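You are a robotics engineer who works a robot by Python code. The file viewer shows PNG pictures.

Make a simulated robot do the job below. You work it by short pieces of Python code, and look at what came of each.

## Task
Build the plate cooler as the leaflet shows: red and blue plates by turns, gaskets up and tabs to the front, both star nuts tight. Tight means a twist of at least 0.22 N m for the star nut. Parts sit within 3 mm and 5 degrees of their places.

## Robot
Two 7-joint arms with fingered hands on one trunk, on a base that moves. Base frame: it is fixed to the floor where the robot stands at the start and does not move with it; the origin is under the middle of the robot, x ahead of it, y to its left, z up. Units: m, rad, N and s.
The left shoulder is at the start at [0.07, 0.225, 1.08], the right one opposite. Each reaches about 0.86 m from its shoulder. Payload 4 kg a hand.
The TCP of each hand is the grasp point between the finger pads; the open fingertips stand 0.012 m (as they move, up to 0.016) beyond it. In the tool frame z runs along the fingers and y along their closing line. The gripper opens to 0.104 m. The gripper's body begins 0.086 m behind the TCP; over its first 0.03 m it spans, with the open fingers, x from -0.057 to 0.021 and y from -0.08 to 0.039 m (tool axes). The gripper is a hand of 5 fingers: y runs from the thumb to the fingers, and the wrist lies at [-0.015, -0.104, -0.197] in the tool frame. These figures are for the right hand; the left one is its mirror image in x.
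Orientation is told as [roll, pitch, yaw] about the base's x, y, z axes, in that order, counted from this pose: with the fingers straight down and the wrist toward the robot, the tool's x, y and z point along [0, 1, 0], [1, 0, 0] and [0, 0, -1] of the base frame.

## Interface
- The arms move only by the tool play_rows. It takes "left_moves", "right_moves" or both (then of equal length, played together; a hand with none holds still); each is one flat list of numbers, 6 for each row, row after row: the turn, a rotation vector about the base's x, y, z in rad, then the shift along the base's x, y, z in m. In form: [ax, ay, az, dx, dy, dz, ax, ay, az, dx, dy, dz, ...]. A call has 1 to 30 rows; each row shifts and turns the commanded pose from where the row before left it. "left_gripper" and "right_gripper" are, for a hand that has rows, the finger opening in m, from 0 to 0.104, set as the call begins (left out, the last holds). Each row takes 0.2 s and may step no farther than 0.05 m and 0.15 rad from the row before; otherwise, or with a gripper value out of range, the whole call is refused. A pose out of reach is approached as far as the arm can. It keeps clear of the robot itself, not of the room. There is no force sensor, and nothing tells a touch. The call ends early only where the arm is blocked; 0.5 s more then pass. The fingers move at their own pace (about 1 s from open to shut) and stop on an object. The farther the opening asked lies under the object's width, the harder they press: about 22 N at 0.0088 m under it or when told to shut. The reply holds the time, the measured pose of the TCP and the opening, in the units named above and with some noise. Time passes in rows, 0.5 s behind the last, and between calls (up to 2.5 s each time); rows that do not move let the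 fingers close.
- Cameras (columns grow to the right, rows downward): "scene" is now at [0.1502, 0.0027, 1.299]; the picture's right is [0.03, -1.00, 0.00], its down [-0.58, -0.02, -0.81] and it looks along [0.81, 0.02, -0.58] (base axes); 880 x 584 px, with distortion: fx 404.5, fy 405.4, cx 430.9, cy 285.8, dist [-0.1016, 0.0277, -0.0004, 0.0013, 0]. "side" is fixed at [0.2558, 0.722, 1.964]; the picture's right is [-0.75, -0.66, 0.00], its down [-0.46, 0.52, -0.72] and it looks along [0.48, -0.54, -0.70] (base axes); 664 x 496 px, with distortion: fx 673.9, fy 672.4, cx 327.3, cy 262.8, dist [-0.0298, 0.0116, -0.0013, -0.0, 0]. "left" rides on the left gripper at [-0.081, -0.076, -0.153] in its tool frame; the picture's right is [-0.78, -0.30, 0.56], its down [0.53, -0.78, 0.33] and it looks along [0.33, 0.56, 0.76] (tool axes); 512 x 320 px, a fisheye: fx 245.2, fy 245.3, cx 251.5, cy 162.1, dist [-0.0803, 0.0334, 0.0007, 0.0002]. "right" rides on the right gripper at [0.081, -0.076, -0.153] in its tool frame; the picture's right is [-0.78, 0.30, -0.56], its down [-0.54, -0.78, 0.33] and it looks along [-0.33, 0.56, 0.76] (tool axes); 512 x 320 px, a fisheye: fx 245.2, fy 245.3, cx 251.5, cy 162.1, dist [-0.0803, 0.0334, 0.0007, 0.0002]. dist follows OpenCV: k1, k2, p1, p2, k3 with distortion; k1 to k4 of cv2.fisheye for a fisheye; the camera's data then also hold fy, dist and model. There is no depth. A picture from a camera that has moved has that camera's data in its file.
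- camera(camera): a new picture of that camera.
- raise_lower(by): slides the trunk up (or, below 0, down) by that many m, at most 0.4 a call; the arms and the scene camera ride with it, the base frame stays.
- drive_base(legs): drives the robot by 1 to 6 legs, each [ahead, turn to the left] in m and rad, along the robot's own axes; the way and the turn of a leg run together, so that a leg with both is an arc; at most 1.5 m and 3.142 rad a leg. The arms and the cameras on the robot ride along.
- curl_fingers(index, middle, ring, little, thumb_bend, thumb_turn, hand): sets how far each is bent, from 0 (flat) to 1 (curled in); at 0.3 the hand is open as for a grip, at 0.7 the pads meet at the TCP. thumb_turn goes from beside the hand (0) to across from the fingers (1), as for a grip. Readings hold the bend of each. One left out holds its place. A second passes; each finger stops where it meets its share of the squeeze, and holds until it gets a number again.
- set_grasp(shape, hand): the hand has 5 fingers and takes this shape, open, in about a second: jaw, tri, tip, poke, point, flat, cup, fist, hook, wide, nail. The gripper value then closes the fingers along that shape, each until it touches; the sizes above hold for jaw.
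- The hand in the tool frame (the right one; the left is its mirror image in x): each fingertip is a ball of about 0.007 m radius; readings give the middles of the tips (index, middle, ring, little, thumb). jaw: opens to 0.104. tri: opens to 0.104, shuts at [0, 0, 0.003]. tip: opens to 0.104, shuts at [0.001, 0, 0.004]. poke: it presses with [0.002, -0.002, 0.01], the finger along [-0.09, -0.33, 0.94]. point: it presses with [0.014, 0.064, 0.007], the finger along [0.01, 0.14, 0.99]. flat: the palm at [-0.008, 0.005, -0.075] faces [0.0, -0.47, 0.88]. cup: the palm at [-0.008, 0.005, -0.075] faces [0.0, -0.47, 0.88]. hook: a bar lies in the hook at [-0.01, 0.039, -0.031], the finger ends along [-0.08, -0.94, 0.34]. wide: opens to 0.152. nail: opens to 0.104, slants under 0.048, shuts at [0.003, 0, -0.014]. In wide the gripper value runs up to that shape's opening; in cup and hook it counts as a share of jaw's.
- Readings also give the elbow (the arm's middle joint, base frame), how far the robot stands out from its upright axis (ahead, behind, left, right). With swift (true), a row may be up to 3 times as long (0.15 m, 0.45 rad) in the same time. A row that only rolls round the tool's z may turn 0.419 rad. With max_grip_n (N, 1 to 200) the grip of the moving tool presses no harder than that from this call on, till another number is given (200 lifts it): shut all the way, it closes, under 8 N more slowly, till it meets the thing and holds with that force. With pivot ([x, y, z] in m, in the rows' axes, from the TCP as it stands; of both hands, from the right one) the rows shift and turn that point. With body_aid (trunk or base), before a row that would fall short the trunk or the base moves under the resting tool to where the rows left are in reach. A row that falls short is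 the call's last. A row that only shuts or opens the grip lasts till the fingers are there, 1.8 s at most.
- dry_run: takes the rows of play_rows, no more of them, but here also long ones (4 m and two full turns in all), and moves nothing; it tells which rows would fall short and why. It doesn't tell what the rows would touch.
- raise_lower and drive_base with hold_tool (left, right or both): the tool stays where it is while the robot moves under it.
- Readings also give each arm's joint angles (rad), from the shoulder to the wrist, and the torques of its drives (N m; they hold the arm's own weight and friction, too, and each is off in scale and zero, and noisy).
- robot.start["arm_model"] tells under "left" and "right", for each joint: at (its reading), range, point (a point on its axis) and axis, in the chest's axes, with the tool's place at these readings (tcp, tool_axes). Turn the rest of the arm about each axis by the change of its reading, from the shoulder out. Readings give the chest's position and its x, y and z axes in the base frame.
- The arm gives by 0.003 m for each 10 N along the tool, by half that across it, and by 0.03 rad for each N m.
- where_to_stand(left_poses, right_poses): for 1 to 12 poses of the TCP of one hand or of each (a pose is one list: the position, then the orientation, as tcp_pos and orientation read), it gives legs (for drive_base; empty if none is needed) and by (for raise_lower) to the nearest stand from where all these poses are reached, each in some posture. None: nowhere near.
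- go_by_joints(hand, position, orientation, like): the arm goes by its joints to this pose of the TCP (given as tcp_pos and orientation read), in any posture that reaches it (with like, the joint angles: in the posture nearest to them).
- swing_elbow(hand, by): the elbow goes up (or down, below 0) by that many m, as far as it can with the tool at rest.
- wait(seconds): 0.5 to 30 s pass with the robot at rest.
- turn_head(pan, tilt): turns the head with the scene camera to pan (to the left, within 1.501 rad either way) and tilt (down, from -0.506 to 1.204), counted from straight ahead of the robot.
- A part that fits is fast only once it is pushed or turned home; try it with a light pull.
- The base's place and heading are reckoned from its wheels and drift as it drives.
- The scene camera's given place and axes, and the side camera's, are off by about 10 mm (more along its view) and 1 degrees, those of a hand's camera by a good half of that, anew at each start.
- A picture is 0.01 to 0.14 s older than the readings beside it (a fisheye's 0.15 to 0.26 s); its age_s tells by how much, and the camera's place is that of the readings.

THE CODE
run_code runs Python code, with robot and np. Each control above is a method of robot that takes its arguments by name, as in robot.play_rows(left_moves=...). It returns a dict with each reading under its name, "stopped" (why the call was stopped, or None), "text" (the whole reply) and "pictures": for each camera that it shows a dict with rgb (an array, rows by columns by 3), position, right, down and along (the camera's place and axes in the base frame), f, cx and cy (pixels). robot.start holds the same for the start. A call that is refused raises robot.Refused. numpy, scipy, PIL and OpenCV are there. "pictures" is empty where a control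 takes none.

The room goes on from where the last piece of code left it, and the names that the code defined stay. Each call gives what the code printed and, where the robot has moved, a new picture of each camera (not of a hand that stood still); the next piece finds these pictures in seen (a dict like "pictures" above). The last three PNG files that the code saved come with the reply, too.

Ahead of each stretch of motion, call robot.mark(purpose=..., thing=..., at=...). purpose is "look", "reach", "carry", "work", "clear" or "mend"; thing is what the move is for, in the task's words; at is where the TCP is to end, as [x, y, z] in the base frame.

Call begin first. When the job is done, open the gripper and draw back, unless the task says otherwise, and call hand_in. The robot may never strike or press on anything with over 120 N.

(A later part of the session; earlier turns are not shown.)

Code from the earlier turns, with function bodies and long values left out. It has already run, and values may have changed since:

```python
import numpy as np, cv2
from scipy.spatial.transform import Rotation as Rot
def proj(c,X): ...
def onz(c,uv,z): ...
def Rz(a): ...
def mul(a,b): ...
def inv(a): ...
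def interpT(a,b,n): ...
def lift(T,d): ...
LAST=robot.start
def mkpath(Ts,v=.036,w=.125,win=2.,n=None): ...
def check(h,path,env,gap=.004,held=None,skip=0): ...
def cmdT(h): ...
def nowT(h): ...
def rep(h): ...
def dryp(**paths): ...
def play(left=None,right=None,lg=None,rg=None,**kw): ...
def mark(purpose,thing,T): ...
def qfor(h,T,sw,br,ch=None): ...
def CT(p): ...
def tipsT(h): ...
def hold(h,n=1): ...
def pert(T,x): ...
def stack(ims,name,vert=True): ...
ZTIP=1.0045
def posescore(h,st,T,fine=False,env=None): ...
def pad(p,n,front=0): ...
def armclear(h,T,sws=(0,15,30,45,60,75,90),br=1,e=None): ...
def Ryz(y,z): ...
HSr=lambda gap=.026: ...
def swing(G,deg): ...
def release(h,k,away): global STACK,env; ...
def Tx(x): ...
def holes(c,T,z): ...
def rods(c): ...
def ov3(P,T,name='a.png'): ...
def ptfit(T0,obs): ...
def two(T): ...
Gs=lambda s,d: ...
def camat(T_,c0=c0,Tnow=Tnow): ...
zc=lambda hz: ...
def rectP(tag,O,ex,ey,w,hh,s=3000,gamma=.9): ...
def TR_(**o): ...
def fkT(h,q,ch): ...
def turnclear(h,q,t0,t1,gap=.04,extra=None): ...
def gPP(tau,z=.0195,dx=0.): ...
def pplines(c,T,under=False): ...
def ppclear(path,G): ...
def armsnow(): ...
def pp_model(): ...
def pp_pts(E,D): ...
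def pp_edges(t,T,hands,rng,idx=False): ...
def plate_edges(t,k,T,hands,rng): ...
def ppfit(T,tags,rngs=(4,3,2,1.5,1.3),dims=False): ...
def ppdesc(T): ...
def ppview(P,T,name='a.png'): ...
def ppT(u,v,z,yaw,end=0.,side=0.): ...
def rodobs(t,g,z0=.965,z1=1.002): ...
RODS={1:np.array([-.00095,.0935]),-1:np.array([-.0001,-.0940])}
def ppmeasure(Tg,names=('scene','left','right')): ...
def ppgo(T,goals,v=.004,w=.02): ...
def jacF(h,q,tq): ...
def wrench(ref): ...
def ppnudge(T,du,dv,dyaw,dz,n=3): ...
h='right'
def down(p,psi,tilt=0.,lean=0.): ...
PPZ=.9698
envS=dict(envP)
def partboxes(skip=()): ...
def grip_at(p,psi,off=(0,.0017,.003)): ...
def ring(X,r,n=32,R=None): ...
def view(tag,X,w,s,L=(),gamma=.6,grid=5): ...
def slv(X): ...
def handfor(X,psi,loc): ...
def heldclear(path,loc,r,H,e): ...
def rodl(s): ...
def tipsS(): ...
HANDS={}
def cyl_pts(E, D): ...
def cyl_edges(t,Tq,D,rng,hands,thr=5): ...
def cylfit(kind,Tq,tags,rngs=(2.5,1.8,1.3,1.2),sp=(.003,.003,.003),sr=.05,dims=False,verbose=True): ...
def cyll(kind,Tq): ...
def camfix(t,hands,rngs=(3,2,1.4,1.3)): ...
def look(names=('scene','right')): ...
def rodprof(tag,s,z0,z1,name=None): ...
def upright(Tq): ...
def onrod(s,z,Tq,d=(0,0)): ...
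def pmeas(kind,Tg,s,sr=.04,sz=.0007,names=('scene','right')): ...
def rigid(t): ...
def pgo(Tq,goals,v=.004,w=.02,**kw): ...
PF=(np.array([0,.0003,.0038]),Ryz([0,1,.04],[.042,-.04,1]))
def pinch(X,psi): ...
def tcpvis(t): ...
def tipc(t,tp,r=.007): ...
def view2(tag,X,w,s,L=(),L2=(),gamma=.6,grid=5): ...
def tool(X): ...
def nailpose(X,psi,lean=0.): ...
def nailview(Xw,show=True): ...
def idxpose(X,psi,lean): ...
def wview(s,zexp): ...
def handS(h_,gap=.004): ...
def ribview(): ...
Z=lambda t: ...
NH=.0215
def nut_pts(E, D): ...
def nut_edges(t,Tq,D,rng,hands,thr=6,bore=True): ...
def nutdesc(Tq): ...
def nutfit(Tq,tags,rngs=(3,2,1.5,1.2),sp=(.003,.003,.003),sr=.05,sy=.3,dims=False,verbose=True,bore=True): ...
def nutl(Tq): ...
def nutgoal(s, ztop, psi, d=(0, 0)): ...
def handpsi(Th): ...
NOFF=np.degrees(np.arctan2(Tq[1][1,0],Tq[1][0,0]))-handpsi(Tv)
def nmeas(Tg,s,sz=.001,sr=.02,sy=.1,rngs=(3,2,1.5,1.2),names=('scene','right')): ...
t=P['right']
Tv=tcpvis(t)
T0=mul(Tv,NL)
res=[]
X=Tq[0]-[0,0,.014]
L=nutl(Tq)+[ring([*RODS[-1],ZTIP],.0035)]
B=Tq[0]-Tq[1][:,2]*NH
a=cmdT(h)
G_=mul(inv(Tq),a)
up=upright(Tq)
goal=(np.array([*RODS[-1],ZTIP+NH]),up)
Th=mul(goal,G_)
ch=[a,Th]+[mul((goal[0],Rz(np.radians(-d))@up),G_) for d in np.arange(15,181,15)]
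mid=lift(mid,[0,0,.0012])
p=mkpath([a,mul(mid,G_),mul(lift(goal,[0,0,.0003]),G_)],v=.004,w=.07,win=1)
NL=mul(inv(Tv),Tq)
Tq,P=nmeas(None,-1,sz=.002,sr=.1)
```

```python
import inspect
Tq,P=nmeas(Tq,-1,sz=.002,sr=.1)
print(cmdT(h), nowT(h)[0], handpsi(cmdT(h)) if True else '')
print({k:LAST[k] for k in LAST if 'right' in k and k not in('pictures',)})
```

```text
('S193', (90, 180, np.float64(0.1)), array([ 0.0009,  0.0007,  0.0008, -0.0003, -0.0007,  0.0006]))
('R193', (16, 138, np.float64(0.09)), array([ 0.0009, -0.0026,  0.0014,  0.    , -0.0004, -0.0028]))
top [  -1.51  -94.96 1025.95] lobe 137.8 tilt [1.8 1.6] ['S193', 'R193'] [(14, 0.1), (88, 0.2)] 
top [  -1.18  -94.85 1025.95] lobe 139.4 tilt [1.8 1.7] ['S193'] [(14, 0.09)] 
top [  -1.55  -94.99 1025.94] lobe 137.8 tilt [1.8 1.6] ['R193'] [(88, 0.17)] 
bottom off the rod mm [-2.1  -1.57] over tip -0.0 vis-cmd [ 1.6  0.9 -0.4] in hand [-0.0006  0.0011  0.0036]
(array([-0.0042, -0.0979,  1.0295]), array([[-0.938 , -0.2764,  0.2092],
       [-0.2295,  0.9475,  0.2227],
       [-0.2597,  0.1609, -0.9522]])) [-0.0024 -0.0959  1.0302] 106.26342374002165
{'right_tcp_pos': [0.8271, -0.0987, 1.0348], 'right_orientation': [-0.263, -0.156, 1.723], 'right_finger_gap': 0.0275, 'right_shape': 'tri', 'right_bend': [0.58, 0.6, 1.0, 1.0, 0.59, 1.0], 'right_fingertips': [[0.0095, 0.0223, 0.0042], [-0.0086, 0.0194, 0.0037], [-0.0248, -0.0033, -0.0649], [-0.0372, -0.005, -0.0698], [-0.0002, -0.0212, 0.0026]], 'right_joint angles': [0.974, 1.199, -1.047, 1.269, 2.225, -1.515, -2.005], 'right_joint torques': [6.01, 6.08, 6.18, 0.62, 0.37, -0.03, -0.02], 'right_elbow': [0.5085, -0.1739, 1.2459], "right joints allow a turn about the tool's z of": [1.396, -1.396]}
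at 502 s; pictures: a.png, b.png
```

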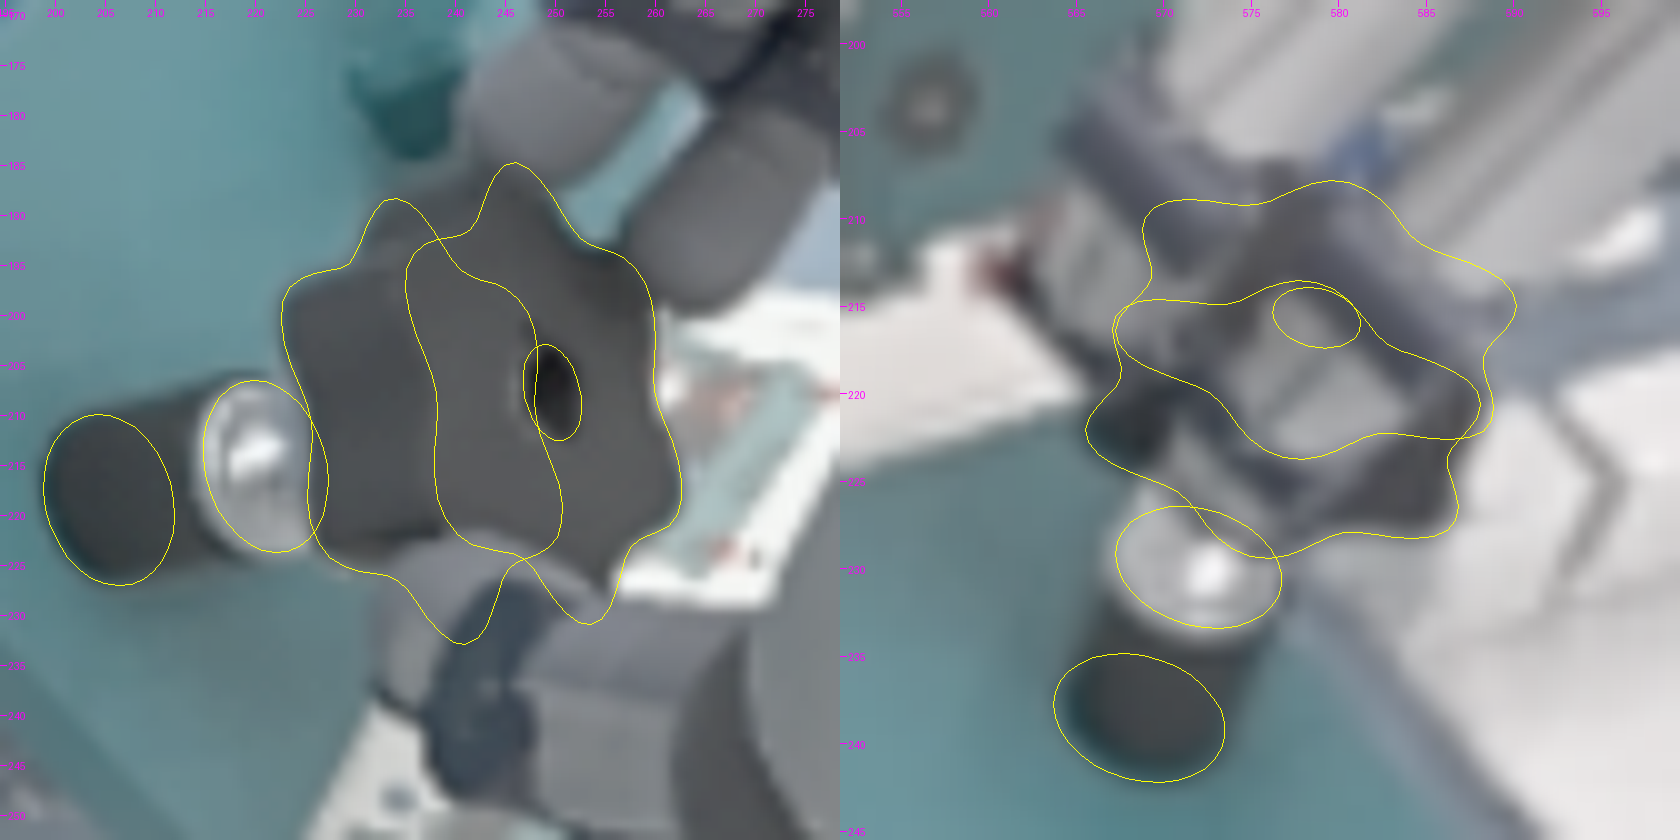

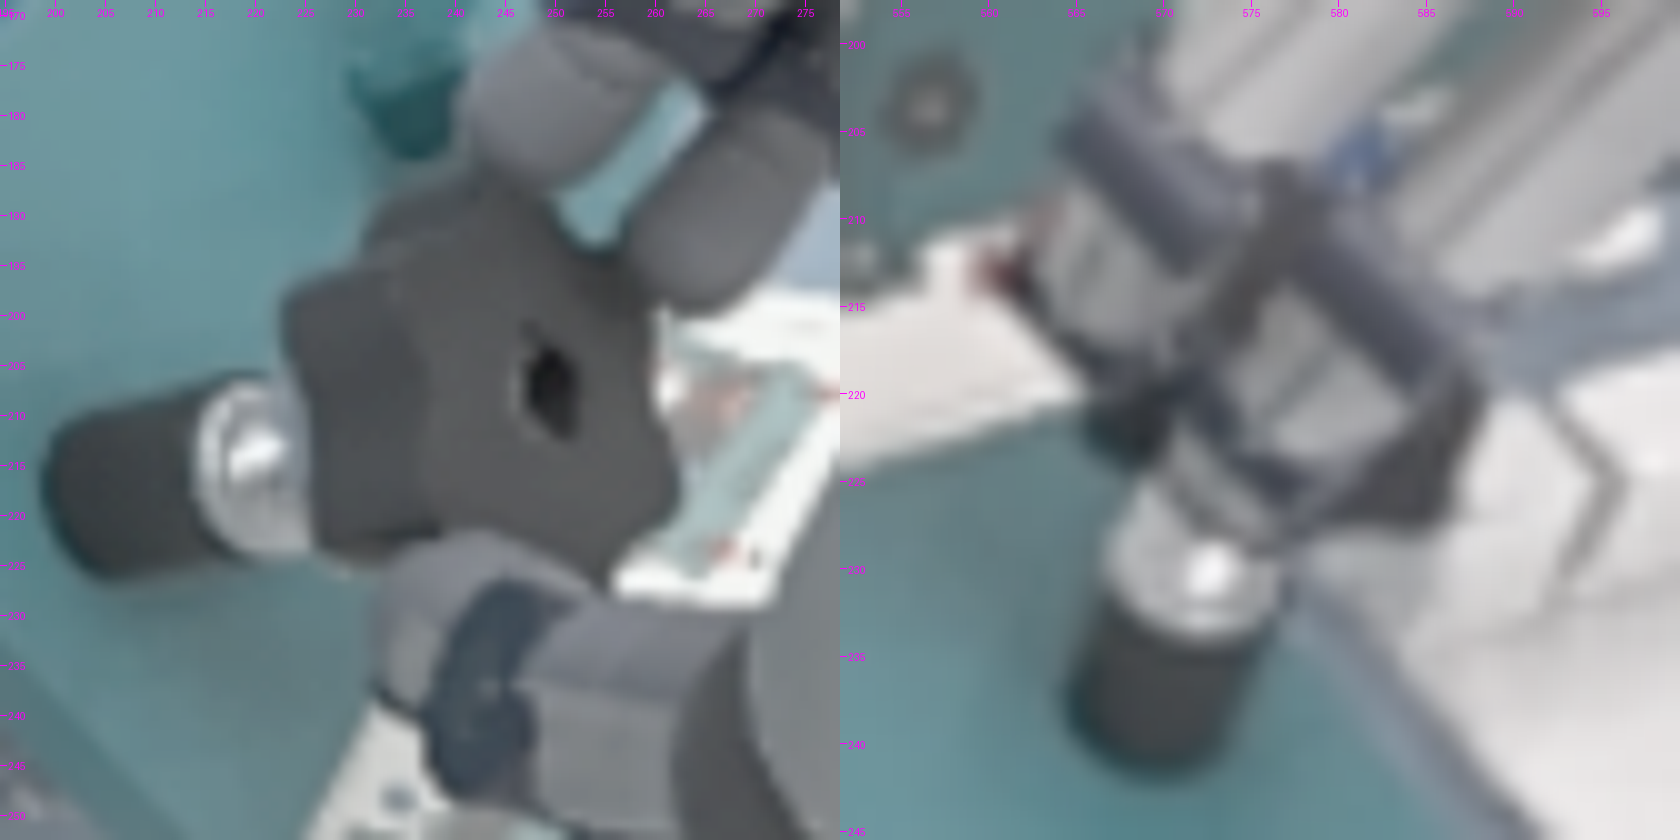

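```python
TREF=list(LAST['right_joint torques'])
g=(np.array([*RODS[-1],ZTIP+NH+.0002]),upright(Tq))
mark('carry','star nut',mul(g,mul(inv(Tq),cmdT(h))))
pgo(Tq,[g],v=.0015,w=.015)
print(wrench(TREF),LAST['right_finger_gap'])
Tq,P=nmeas(g,-1,sz=.002,sr=.1)
```

```text
right at [-0.0009 -0.0964  1.0275] err mm [ 2.   0.6 -2.1] rot [-0.004  0.002 -0.001] gap 0.0286 q [0.949, 1.204, -1.035, 1.265, 2.257, -1.497, -2.049] elb [-0.31 -0.21  1.24] t 502.8
[-5.01  4.32  4.37 -0.65 -0.89 -0.74] 0.0286
('S194', (92, 180, np.float64(0.1)), array([ 0.001 ,  0.0015,  0.0006,  0.0003, -0.0005,  0.001 ]))
('R194', (14, 146, np.float64(0.11)), array([ 0.0061,  0.0022,  0.0034,  0.0001, -0.0017, -0.0016]))
top [  -1.4   -93.86 1024.9 ] lobe 143.5 tilt [-8.3 -3.5] ['S194', 'R194'] [(22, 0.25), (58, 0.33)] 
top [  -0.87  -93.58 1024.89] lobe 144.7 tilt [-8.2 -3.7] ['S194'] [(21, 0.16)] 
top [  -1.51  -93.96 1024.93] lobe 143.3 tilt [-8.3 -3.6] ['R194'] [(58, 0.32)] 
bottom off the rod mm [1.8  1.45] over tip -0.8 vis-cmd [ 2.4  0.2 -2.9] in hand [0.0007 0.0027 0.0022]
at 503 s; pictures: scene, side, a.png, b.png
```

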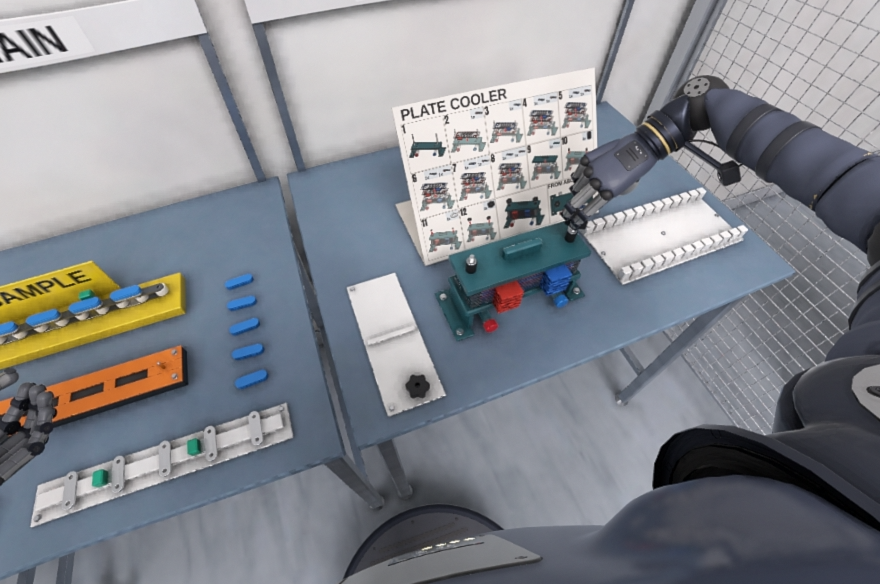

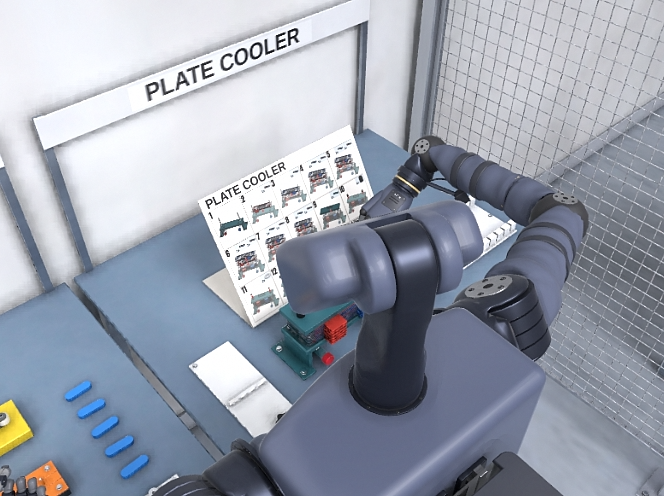

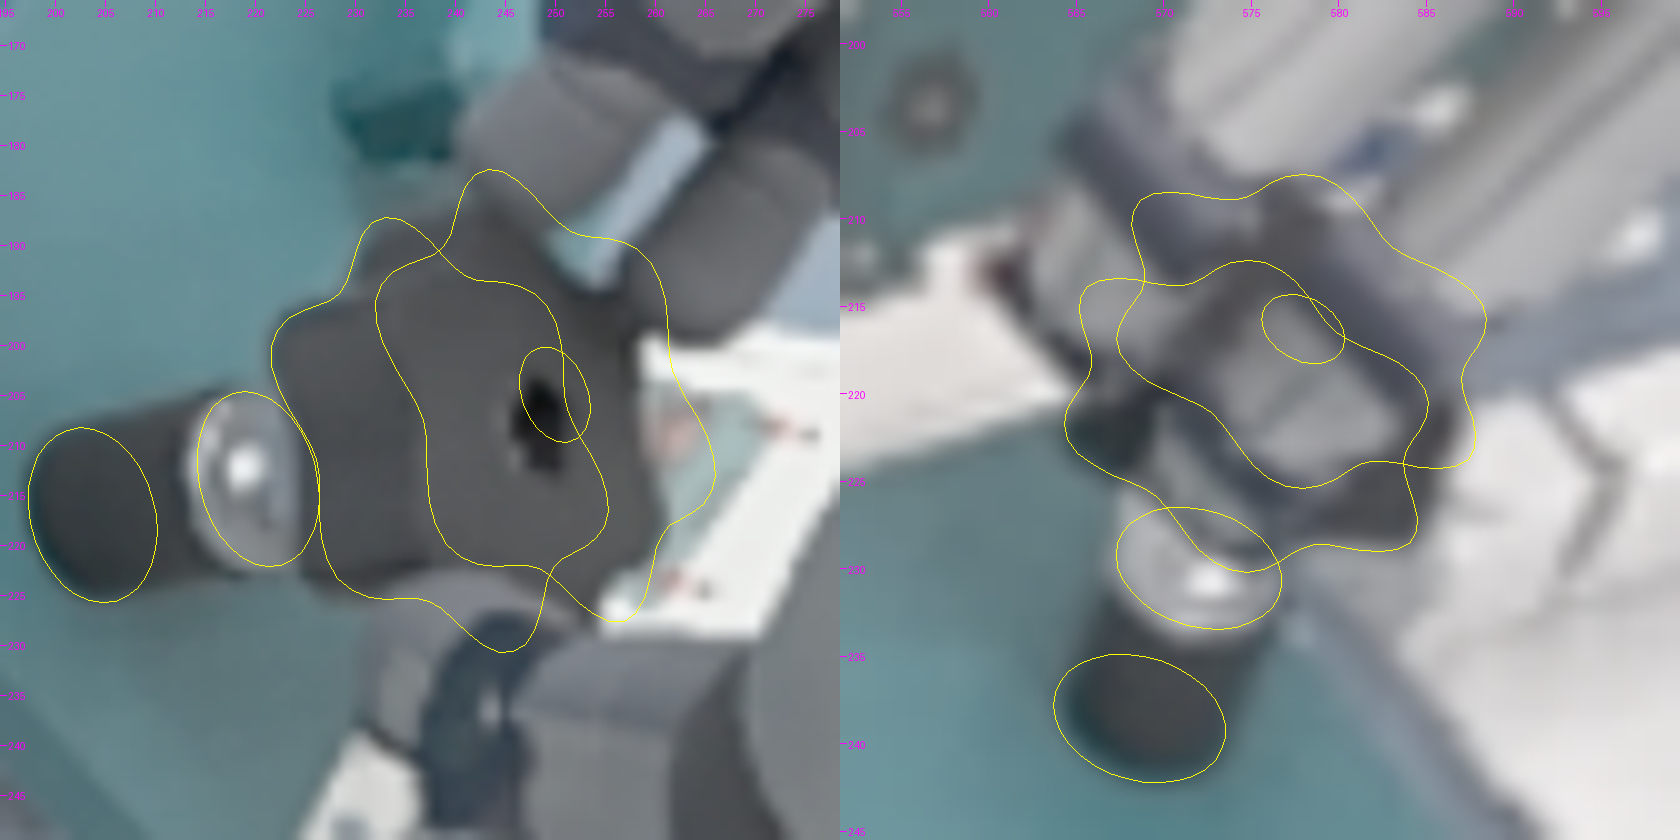

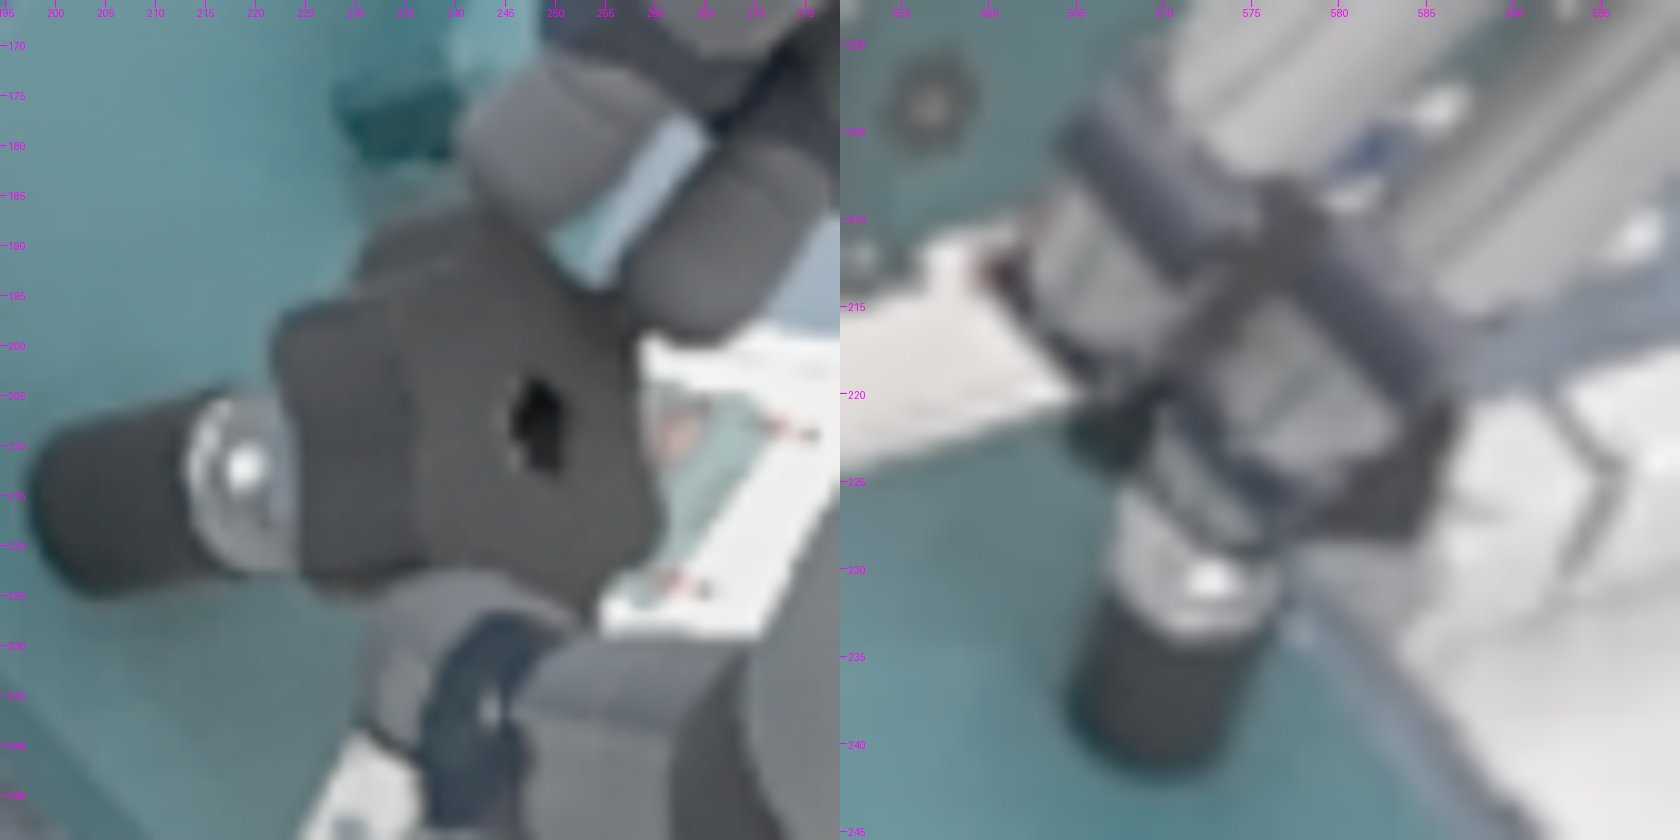

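```python
def nmulti(T0,P,s,n=14,dz=.002,show=True,seed=0):
    rg=np.random.default_rng(seed);res=[]
    for i in range(n):
        x=np.r_[rg.normal(0,.04,2),rg.normal(0,.05),rg.normal(0,.001,2),rg.normal(0,dz)]*(i>0)
        try:
            T=nutfit(pert(T0,x),list(P.values()),rngs=(3,2,1.5,1.2),sp=(.003,.003,.003),sr=.1,sy=.2,verbose=False)
            T=nutfit(T,list(P.values()),rngs=(1.5,1.2),sp=(.003,.003,.003),sr=.1,sy=.2,verbose=False)
        except Exception as e: continue
        c=nutfit.cost;res.append((sum(k/(1+(m/.25)**2) for k,m in c),T,c))
    res.sort(key=lambda r:-r[0])
    for sc,T,c in res[:5]:
        B=T[0]-T[1][:,2]*NH;print(round(sc,1),nutdesc(T),c,'bottom',((B[:2]-RODS[s])*1e3).round(1),'over tip %.1f'%((B[2]-ZTIP)*1e3))
    Tq=res[0][1]
    if show:
        t=P['right'];L=nutl(Tq)+[ring([*RODS[s],PPZ],.0085),ring([*RODS[s],PPZ+.0216],.008)];X=Tq[0]-[0,0,.014]
        stack([view(t,X,42,10,L,.55),view(P['scene'],X,24,17.5,L,.55)],'a.png',False)
    return Tq
Tq=nmulti((g[0]-[0,0,.002],g[1]),P,-1)
print(mul(inv(tcpvis(P['right'])),Tq)[0])
```

```text
91.8 top [   0.48  -95.16 1022.73] lobe 137.9 tilt [ 1.8 -0.2] [(18, 0.1), (91, 0.11)] bottom [-0.1 -1.1] over tip -3.3
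90.9 top [   0.47  -95.21 1022.76] lobe 137.9 tilt [ 1.8 -0.2] [(18, 0.1), (90, 0.11)] bottom [-0.1 -1.1] over tip -3.2
90.5 top [   0.51  -95.25 1022.76] lobe 138.2 tilt [ 2.  -0.2] [(18, 0.09), (89, 0.11)] bottom [-0.1 -1.2] over tip -3.2
90.1 top [   0.51  -95.21 1022.73] lobe 138.1 tilt [ 1.8 -0.3] [(18, 0.1), (89, 0.11)] bottom [-0.1 -1.1] over tip -3.3
88.6 top [   0.5   -95.2  1022.73] lobe 137.9 tilt [ 1.9 -0.2] [(18, 0.12), (91, 0.12)] bottom [-0.1 -1.1] over tip -3.3
[-0.0001  0.0005  0.0044]
at 503 s; pictures: a.png
```

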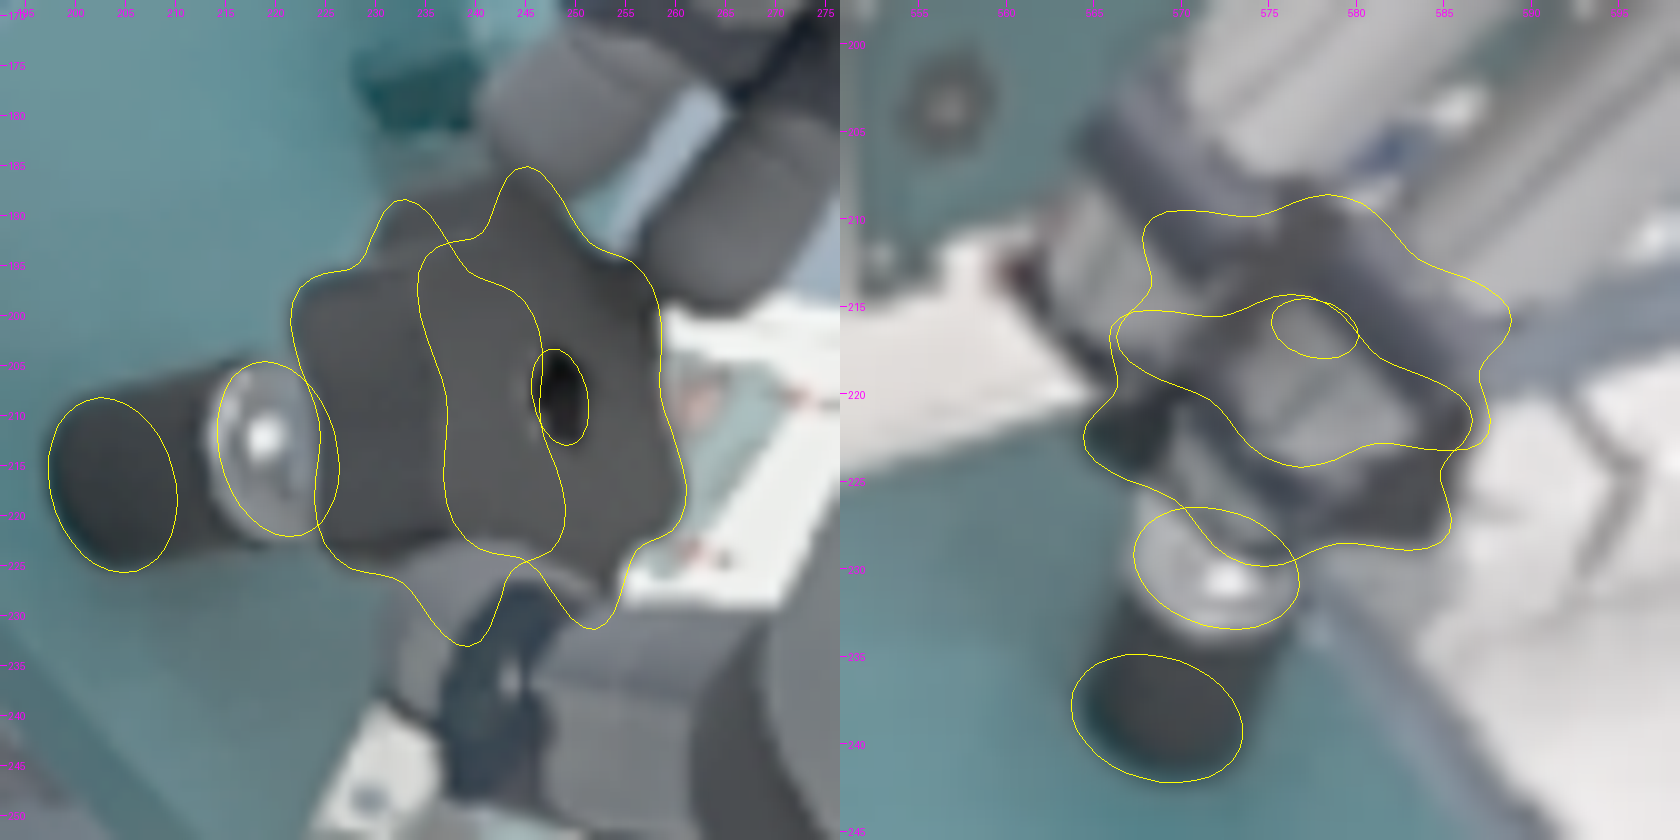

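```python
TREF=list(LAST['right_joint torques'])
g=(np.array([*RODS[-1],Tq[0][2]-.002]),upright(Tq))
mark('work','star nut',mul(g,mul(inv(Tq),cmdT(h))))
pgo(Tq,[g],v=.0015,w=.015)
print(wrench(TREF),LAST['right_finger_gap'])
P=look();t=P['right'];Tv=tcpvis(t)
for t_ in P.values(): HANDS[t_]=[tipsS()+np.r_[Tv[0]-nowT(h)[0],0]]
Tq=nmulti((g[0]+[0,0,.001],g[1]),P,-1,n=8,dz=.001)
print(mul(inv(Tv),Tq)[0],'vis-cmd',((Tv[0]-cmdT(h)[0])*1e3).round(1))
```

```text
right at [-0.0023 -0.0969  1.0279] err mm [ 1.4 -1.   0.4] rot [-0.009 -0.003 -0.001] gap 0.0208 q [0.929, 1.227, -1.026, 1.302, 2.262, -1.456, -2.07] elb [-0.32 -0.22  1.24] t 504.0
[ 2.56  0.58 -3.91  0.18  0.56  0.46] 0.0208
('S195', (94, 184, np.float64(0.1)), array([ 0.0011,  0.0015,  0.0006,  0.    , -0.0006,  0.0013]))
('R195', (14, 152, np.float64(0.1)), array([ 0.006 , -0.0009,  0.0011, -0.0003, -0.0008, -0.0024]))
67.2 top [  -4.21  -90.61 1019.02] lobe 140.6 tilt [-12.   12.4] [(23, 0.31), (79, 0.15)] bottom [ 0.4 -1.3] over tip -6.0
64.8 top [  -4.21  -90.57 1019.01] lobe 140.5 tilt [-12.1  12.2] [(23, 0.32), (79, 0.16)] bottom [ 0.4 -1.2] over tip -6.0
64.8 top [  -4.24  -90.63 1019.05] lobe 140.7 tilt [-12.1  12.4] [(23, 0.3), (78, 0.16)] bottom [ 0.4 -1.3] over tip -5.9
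46.3 top [  -4.28  -91.06 1019.39] lobe 137.1 tilt [-14.2  14.5] [(16, 0.38), (68, 0.2)] bottom [ 1.1 -2.5] over tip -5.2
35.6 top [  -3.52  -92.03 1020.1 ] lobe 129.0 tilt [-17.5  17.3] [(17, 0.25), (61, 0.28)] bottom [ 3.2 -4.5] over tip -3.8
[0.0029 0.0046 0.0072] vis-cmd [ 1.5 -0.2 -1.6]
at 504 s; pictures: scene, right, side, a.png
```

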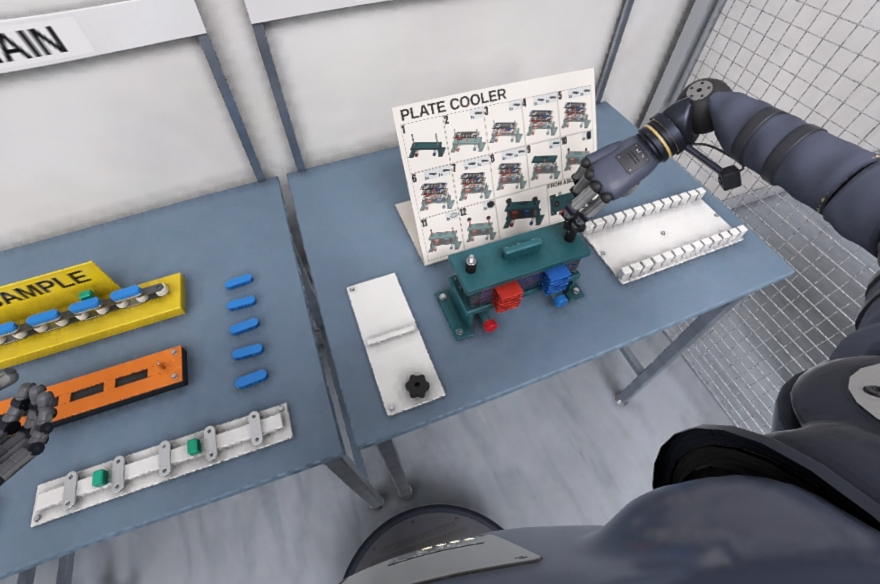

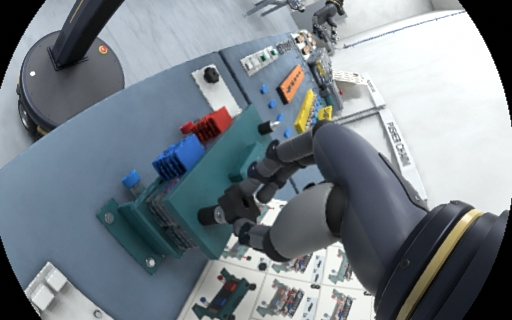

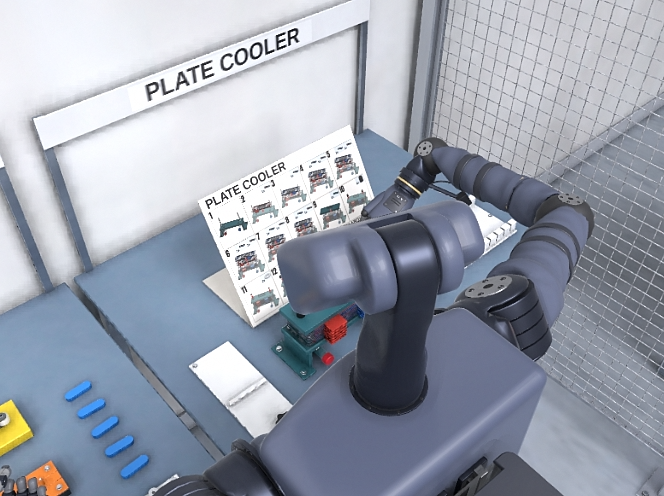

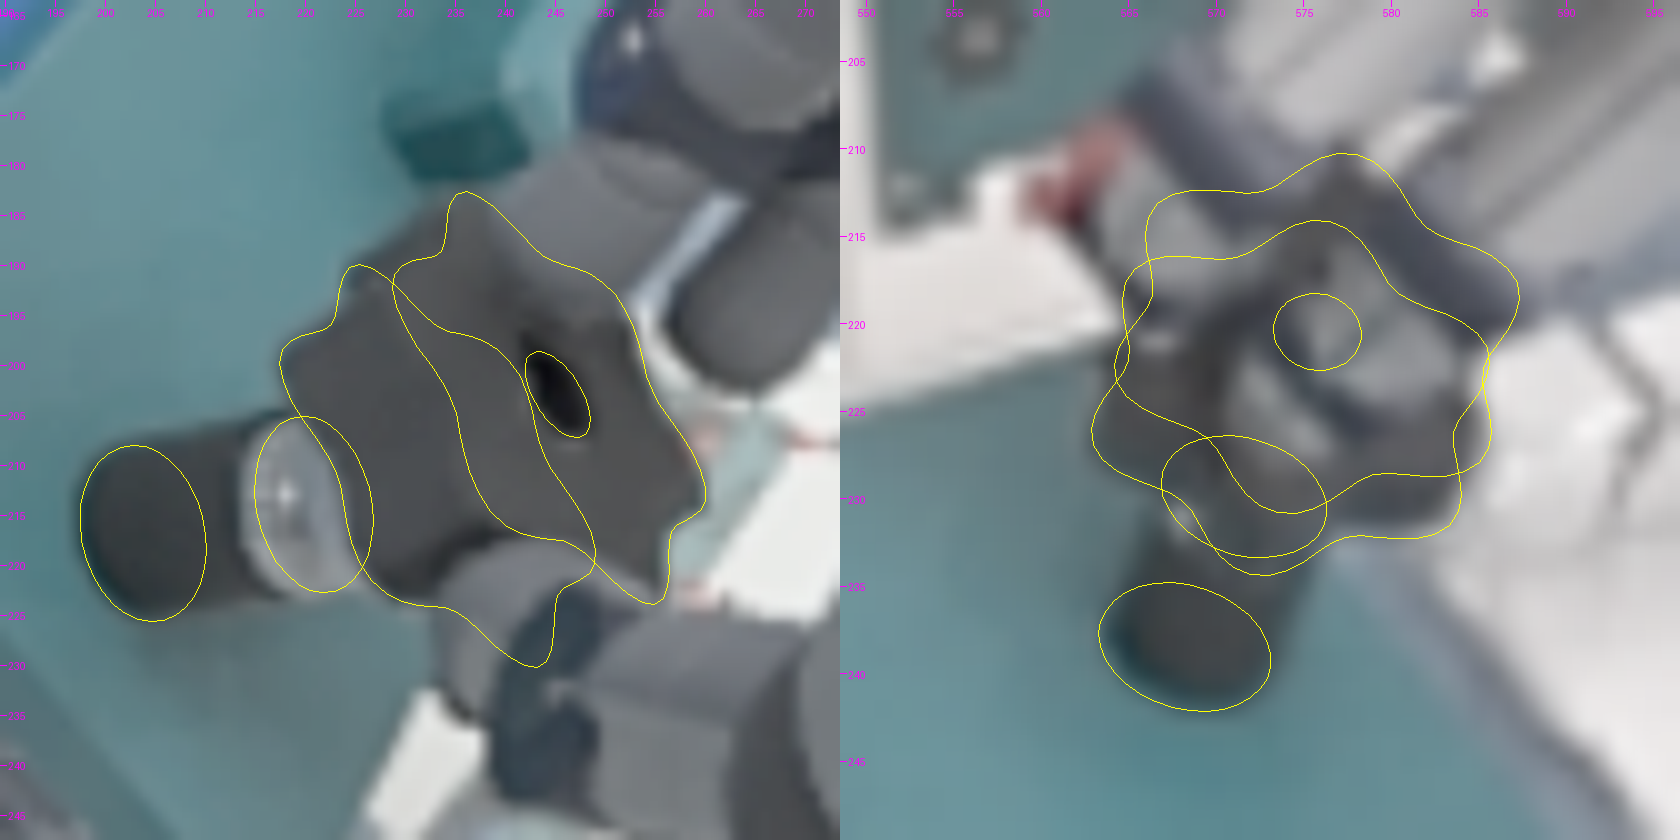

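```python
print(PF, NOFF)
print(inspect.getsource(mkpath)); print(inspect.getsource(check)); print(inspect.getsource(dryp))
print(np.array(LAST['right_fingertips']), LAST['right_bend'])
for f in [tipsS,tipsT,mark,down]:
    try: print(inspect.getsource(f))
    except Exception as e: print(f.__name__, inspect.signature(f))
```

```text
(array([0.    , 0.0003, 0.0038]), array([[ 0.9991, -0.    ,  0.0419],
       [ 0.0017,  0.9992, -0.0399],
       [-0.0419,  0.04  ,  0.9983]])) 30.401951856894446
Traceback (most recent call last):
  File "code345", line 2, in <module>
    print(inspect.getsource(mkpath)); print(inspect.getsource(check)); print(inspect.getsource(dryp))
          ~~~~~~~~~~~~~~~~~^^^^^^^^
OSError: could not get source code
at 504 s; pictures: none, as the robot has not moved
```

```python
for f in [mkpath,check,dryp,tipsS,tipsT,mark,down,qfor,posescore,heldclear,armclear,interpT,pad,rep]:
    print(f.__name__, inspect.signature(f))
print(np.array(LAST['right_fingertips']), LAST['right_bend'])
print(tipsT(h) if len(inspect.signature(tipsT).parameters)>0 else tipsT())
OFFC=np.array([.0016,.0004,-.002])  # actual - command
def pcmd(X,psi): return pinch(np.array(X)-OFFC,psi)
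A=pcmd([RODS[-1][0]-.0015,RODS[-1][1]+.0015,1.0115],110)
p=hold(h,2)+mkpath([cmdT(h),A],v=.006,w=.08,win=1.)[1:]
print(len(p),dryp(right=p)); print(qfor(h,A) if True else '')
```

```text
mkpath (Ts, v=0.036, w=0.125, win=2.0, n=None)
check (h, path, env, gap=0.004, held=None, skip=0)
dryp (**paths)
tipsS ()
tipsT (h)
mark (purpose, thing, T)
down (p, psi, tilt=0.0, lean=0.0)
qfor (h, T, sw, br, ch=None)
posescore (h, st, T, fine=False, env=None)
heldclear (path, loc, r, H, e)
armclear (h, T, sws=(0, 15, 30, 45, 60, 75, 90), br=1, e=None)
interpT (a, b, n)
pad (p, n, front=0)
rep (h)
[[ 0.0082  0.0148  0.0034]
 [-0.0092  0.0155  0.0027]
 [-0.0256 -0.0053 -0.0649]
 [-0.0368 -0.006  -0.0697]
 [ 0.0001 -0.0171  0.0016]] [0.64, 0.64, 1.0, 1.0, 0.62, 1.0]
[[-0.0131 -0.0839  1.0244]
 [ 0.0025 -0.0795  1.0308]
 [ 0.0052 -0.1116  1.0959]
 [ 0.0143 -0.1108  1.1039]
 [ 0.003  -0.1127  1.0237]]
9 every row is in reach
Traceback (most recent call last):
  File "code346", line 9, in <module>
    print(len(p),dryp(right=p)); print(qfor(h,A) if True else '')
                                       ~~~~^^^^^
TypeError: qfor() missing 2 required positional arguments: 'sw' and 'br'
at 504 s; pictures: scene, side
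```

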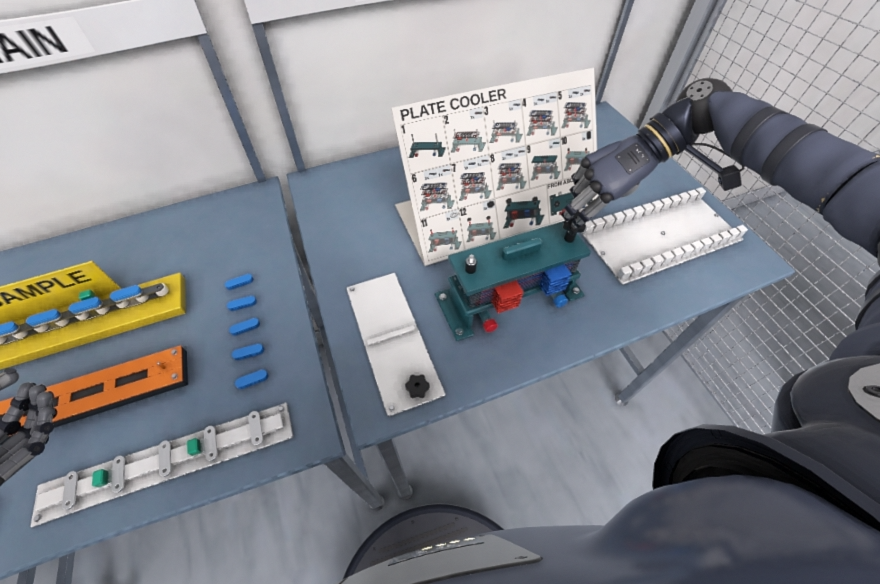

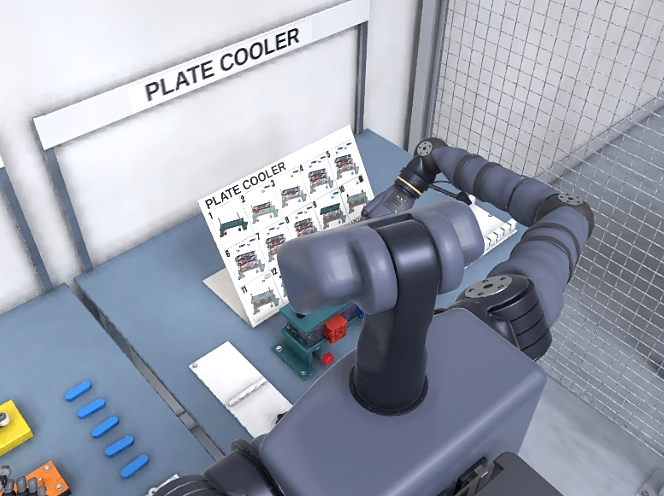

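```python
mark('mend','star nut',A)
play(right=p,rg=.062)
def nlook(T0,s,n=8,dz=.001):
    P=look();t=P['right'];Tv=tcpvis(t)
    for t_ in P.values(): HANDS[t_]=[tipsS()+np.r_[Tv[0]-nowT(h)[0],0]]
    Tq=nmulti(T0,P,s,n=n,dz=dz)
    print('in hand',mul(inv(Tv),Tq)[0],'vis-cmd',((Tv[0]-cmdT(h)[0])*1e3).round(1),'gap',LAST['right_finger_gap'])
    X=Tq[0]-[0,0,.014];stack([view(t,X,42,10,[],.55),view(P['scene'],X,24,17.5,[],.55)],'b.png',False)
    return Tq,P
Tq,P=nlook(Tq,-1)
```

```text
right at [-0.0017 -0.0928  1.0165] err mm [ 1.5  0.6 -0.8] rot [-0.002 -0.003  0.005] gap 0.0618 q [1.086, 1.063, -1.119, 1.197, 2.014, -1.677, -1.873] elb [-0.26 -0.19  1.23] t 506.8
('S196', (82, 166, np.float64(0.1)), array([ 0.0006,  0.0008,  0.0005, -0.0001, -0.0001,  0.0006]))
('R196', (12, 112, np.float64(0.12)), array([ 0.0009,  0.0002, -0.0036, -0.0022,  0.0026, -0.0006]))
70.7 top [   0.25  -92.82 1016.92] lobe 133.8 tilt [-0.5  1.9] [(19, 0.23), (99, 0.2)] bottom [0.5 0.5] over tip -9.1
39.9 top [  -1.36  -92.11 1017.48] lobe 129.5 tilt [-7.2  6.8] [(19, 0.36), (73, 0.27)] bottom [ 1.4 -0.7] over tip -8.2
36.0 top [  -4.9   -90.62 1019.45] lobe 118.7 tilt [-19.   19.9] [(25, 0.27), (67, 0.33)] bottom [ 2.3 -4.1] over tip -3.9
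35.6 top [  -4.82  -90.65 1019.46] lobe 119.1 tilt [-18.9  19.8] [(22, 0.25), (70, 0.34)] bottom [ 2.4 -4.1] over tip -3.9
25.9 top [  -3.71  -89.88 1020.35] lobe 141.4 tilt [-14.4  16.9] [(21, 0.45), (51, 0.3)] bottom [ 1.8 -2.2] over tip -4.0
in hand [-0.0002 -0.0024 -0.0008] vis-cmd [ 2.4  2.8 -1.1] gap 0.0618
at 507 s; pictures: scene, right, side, a.png, b.png
```

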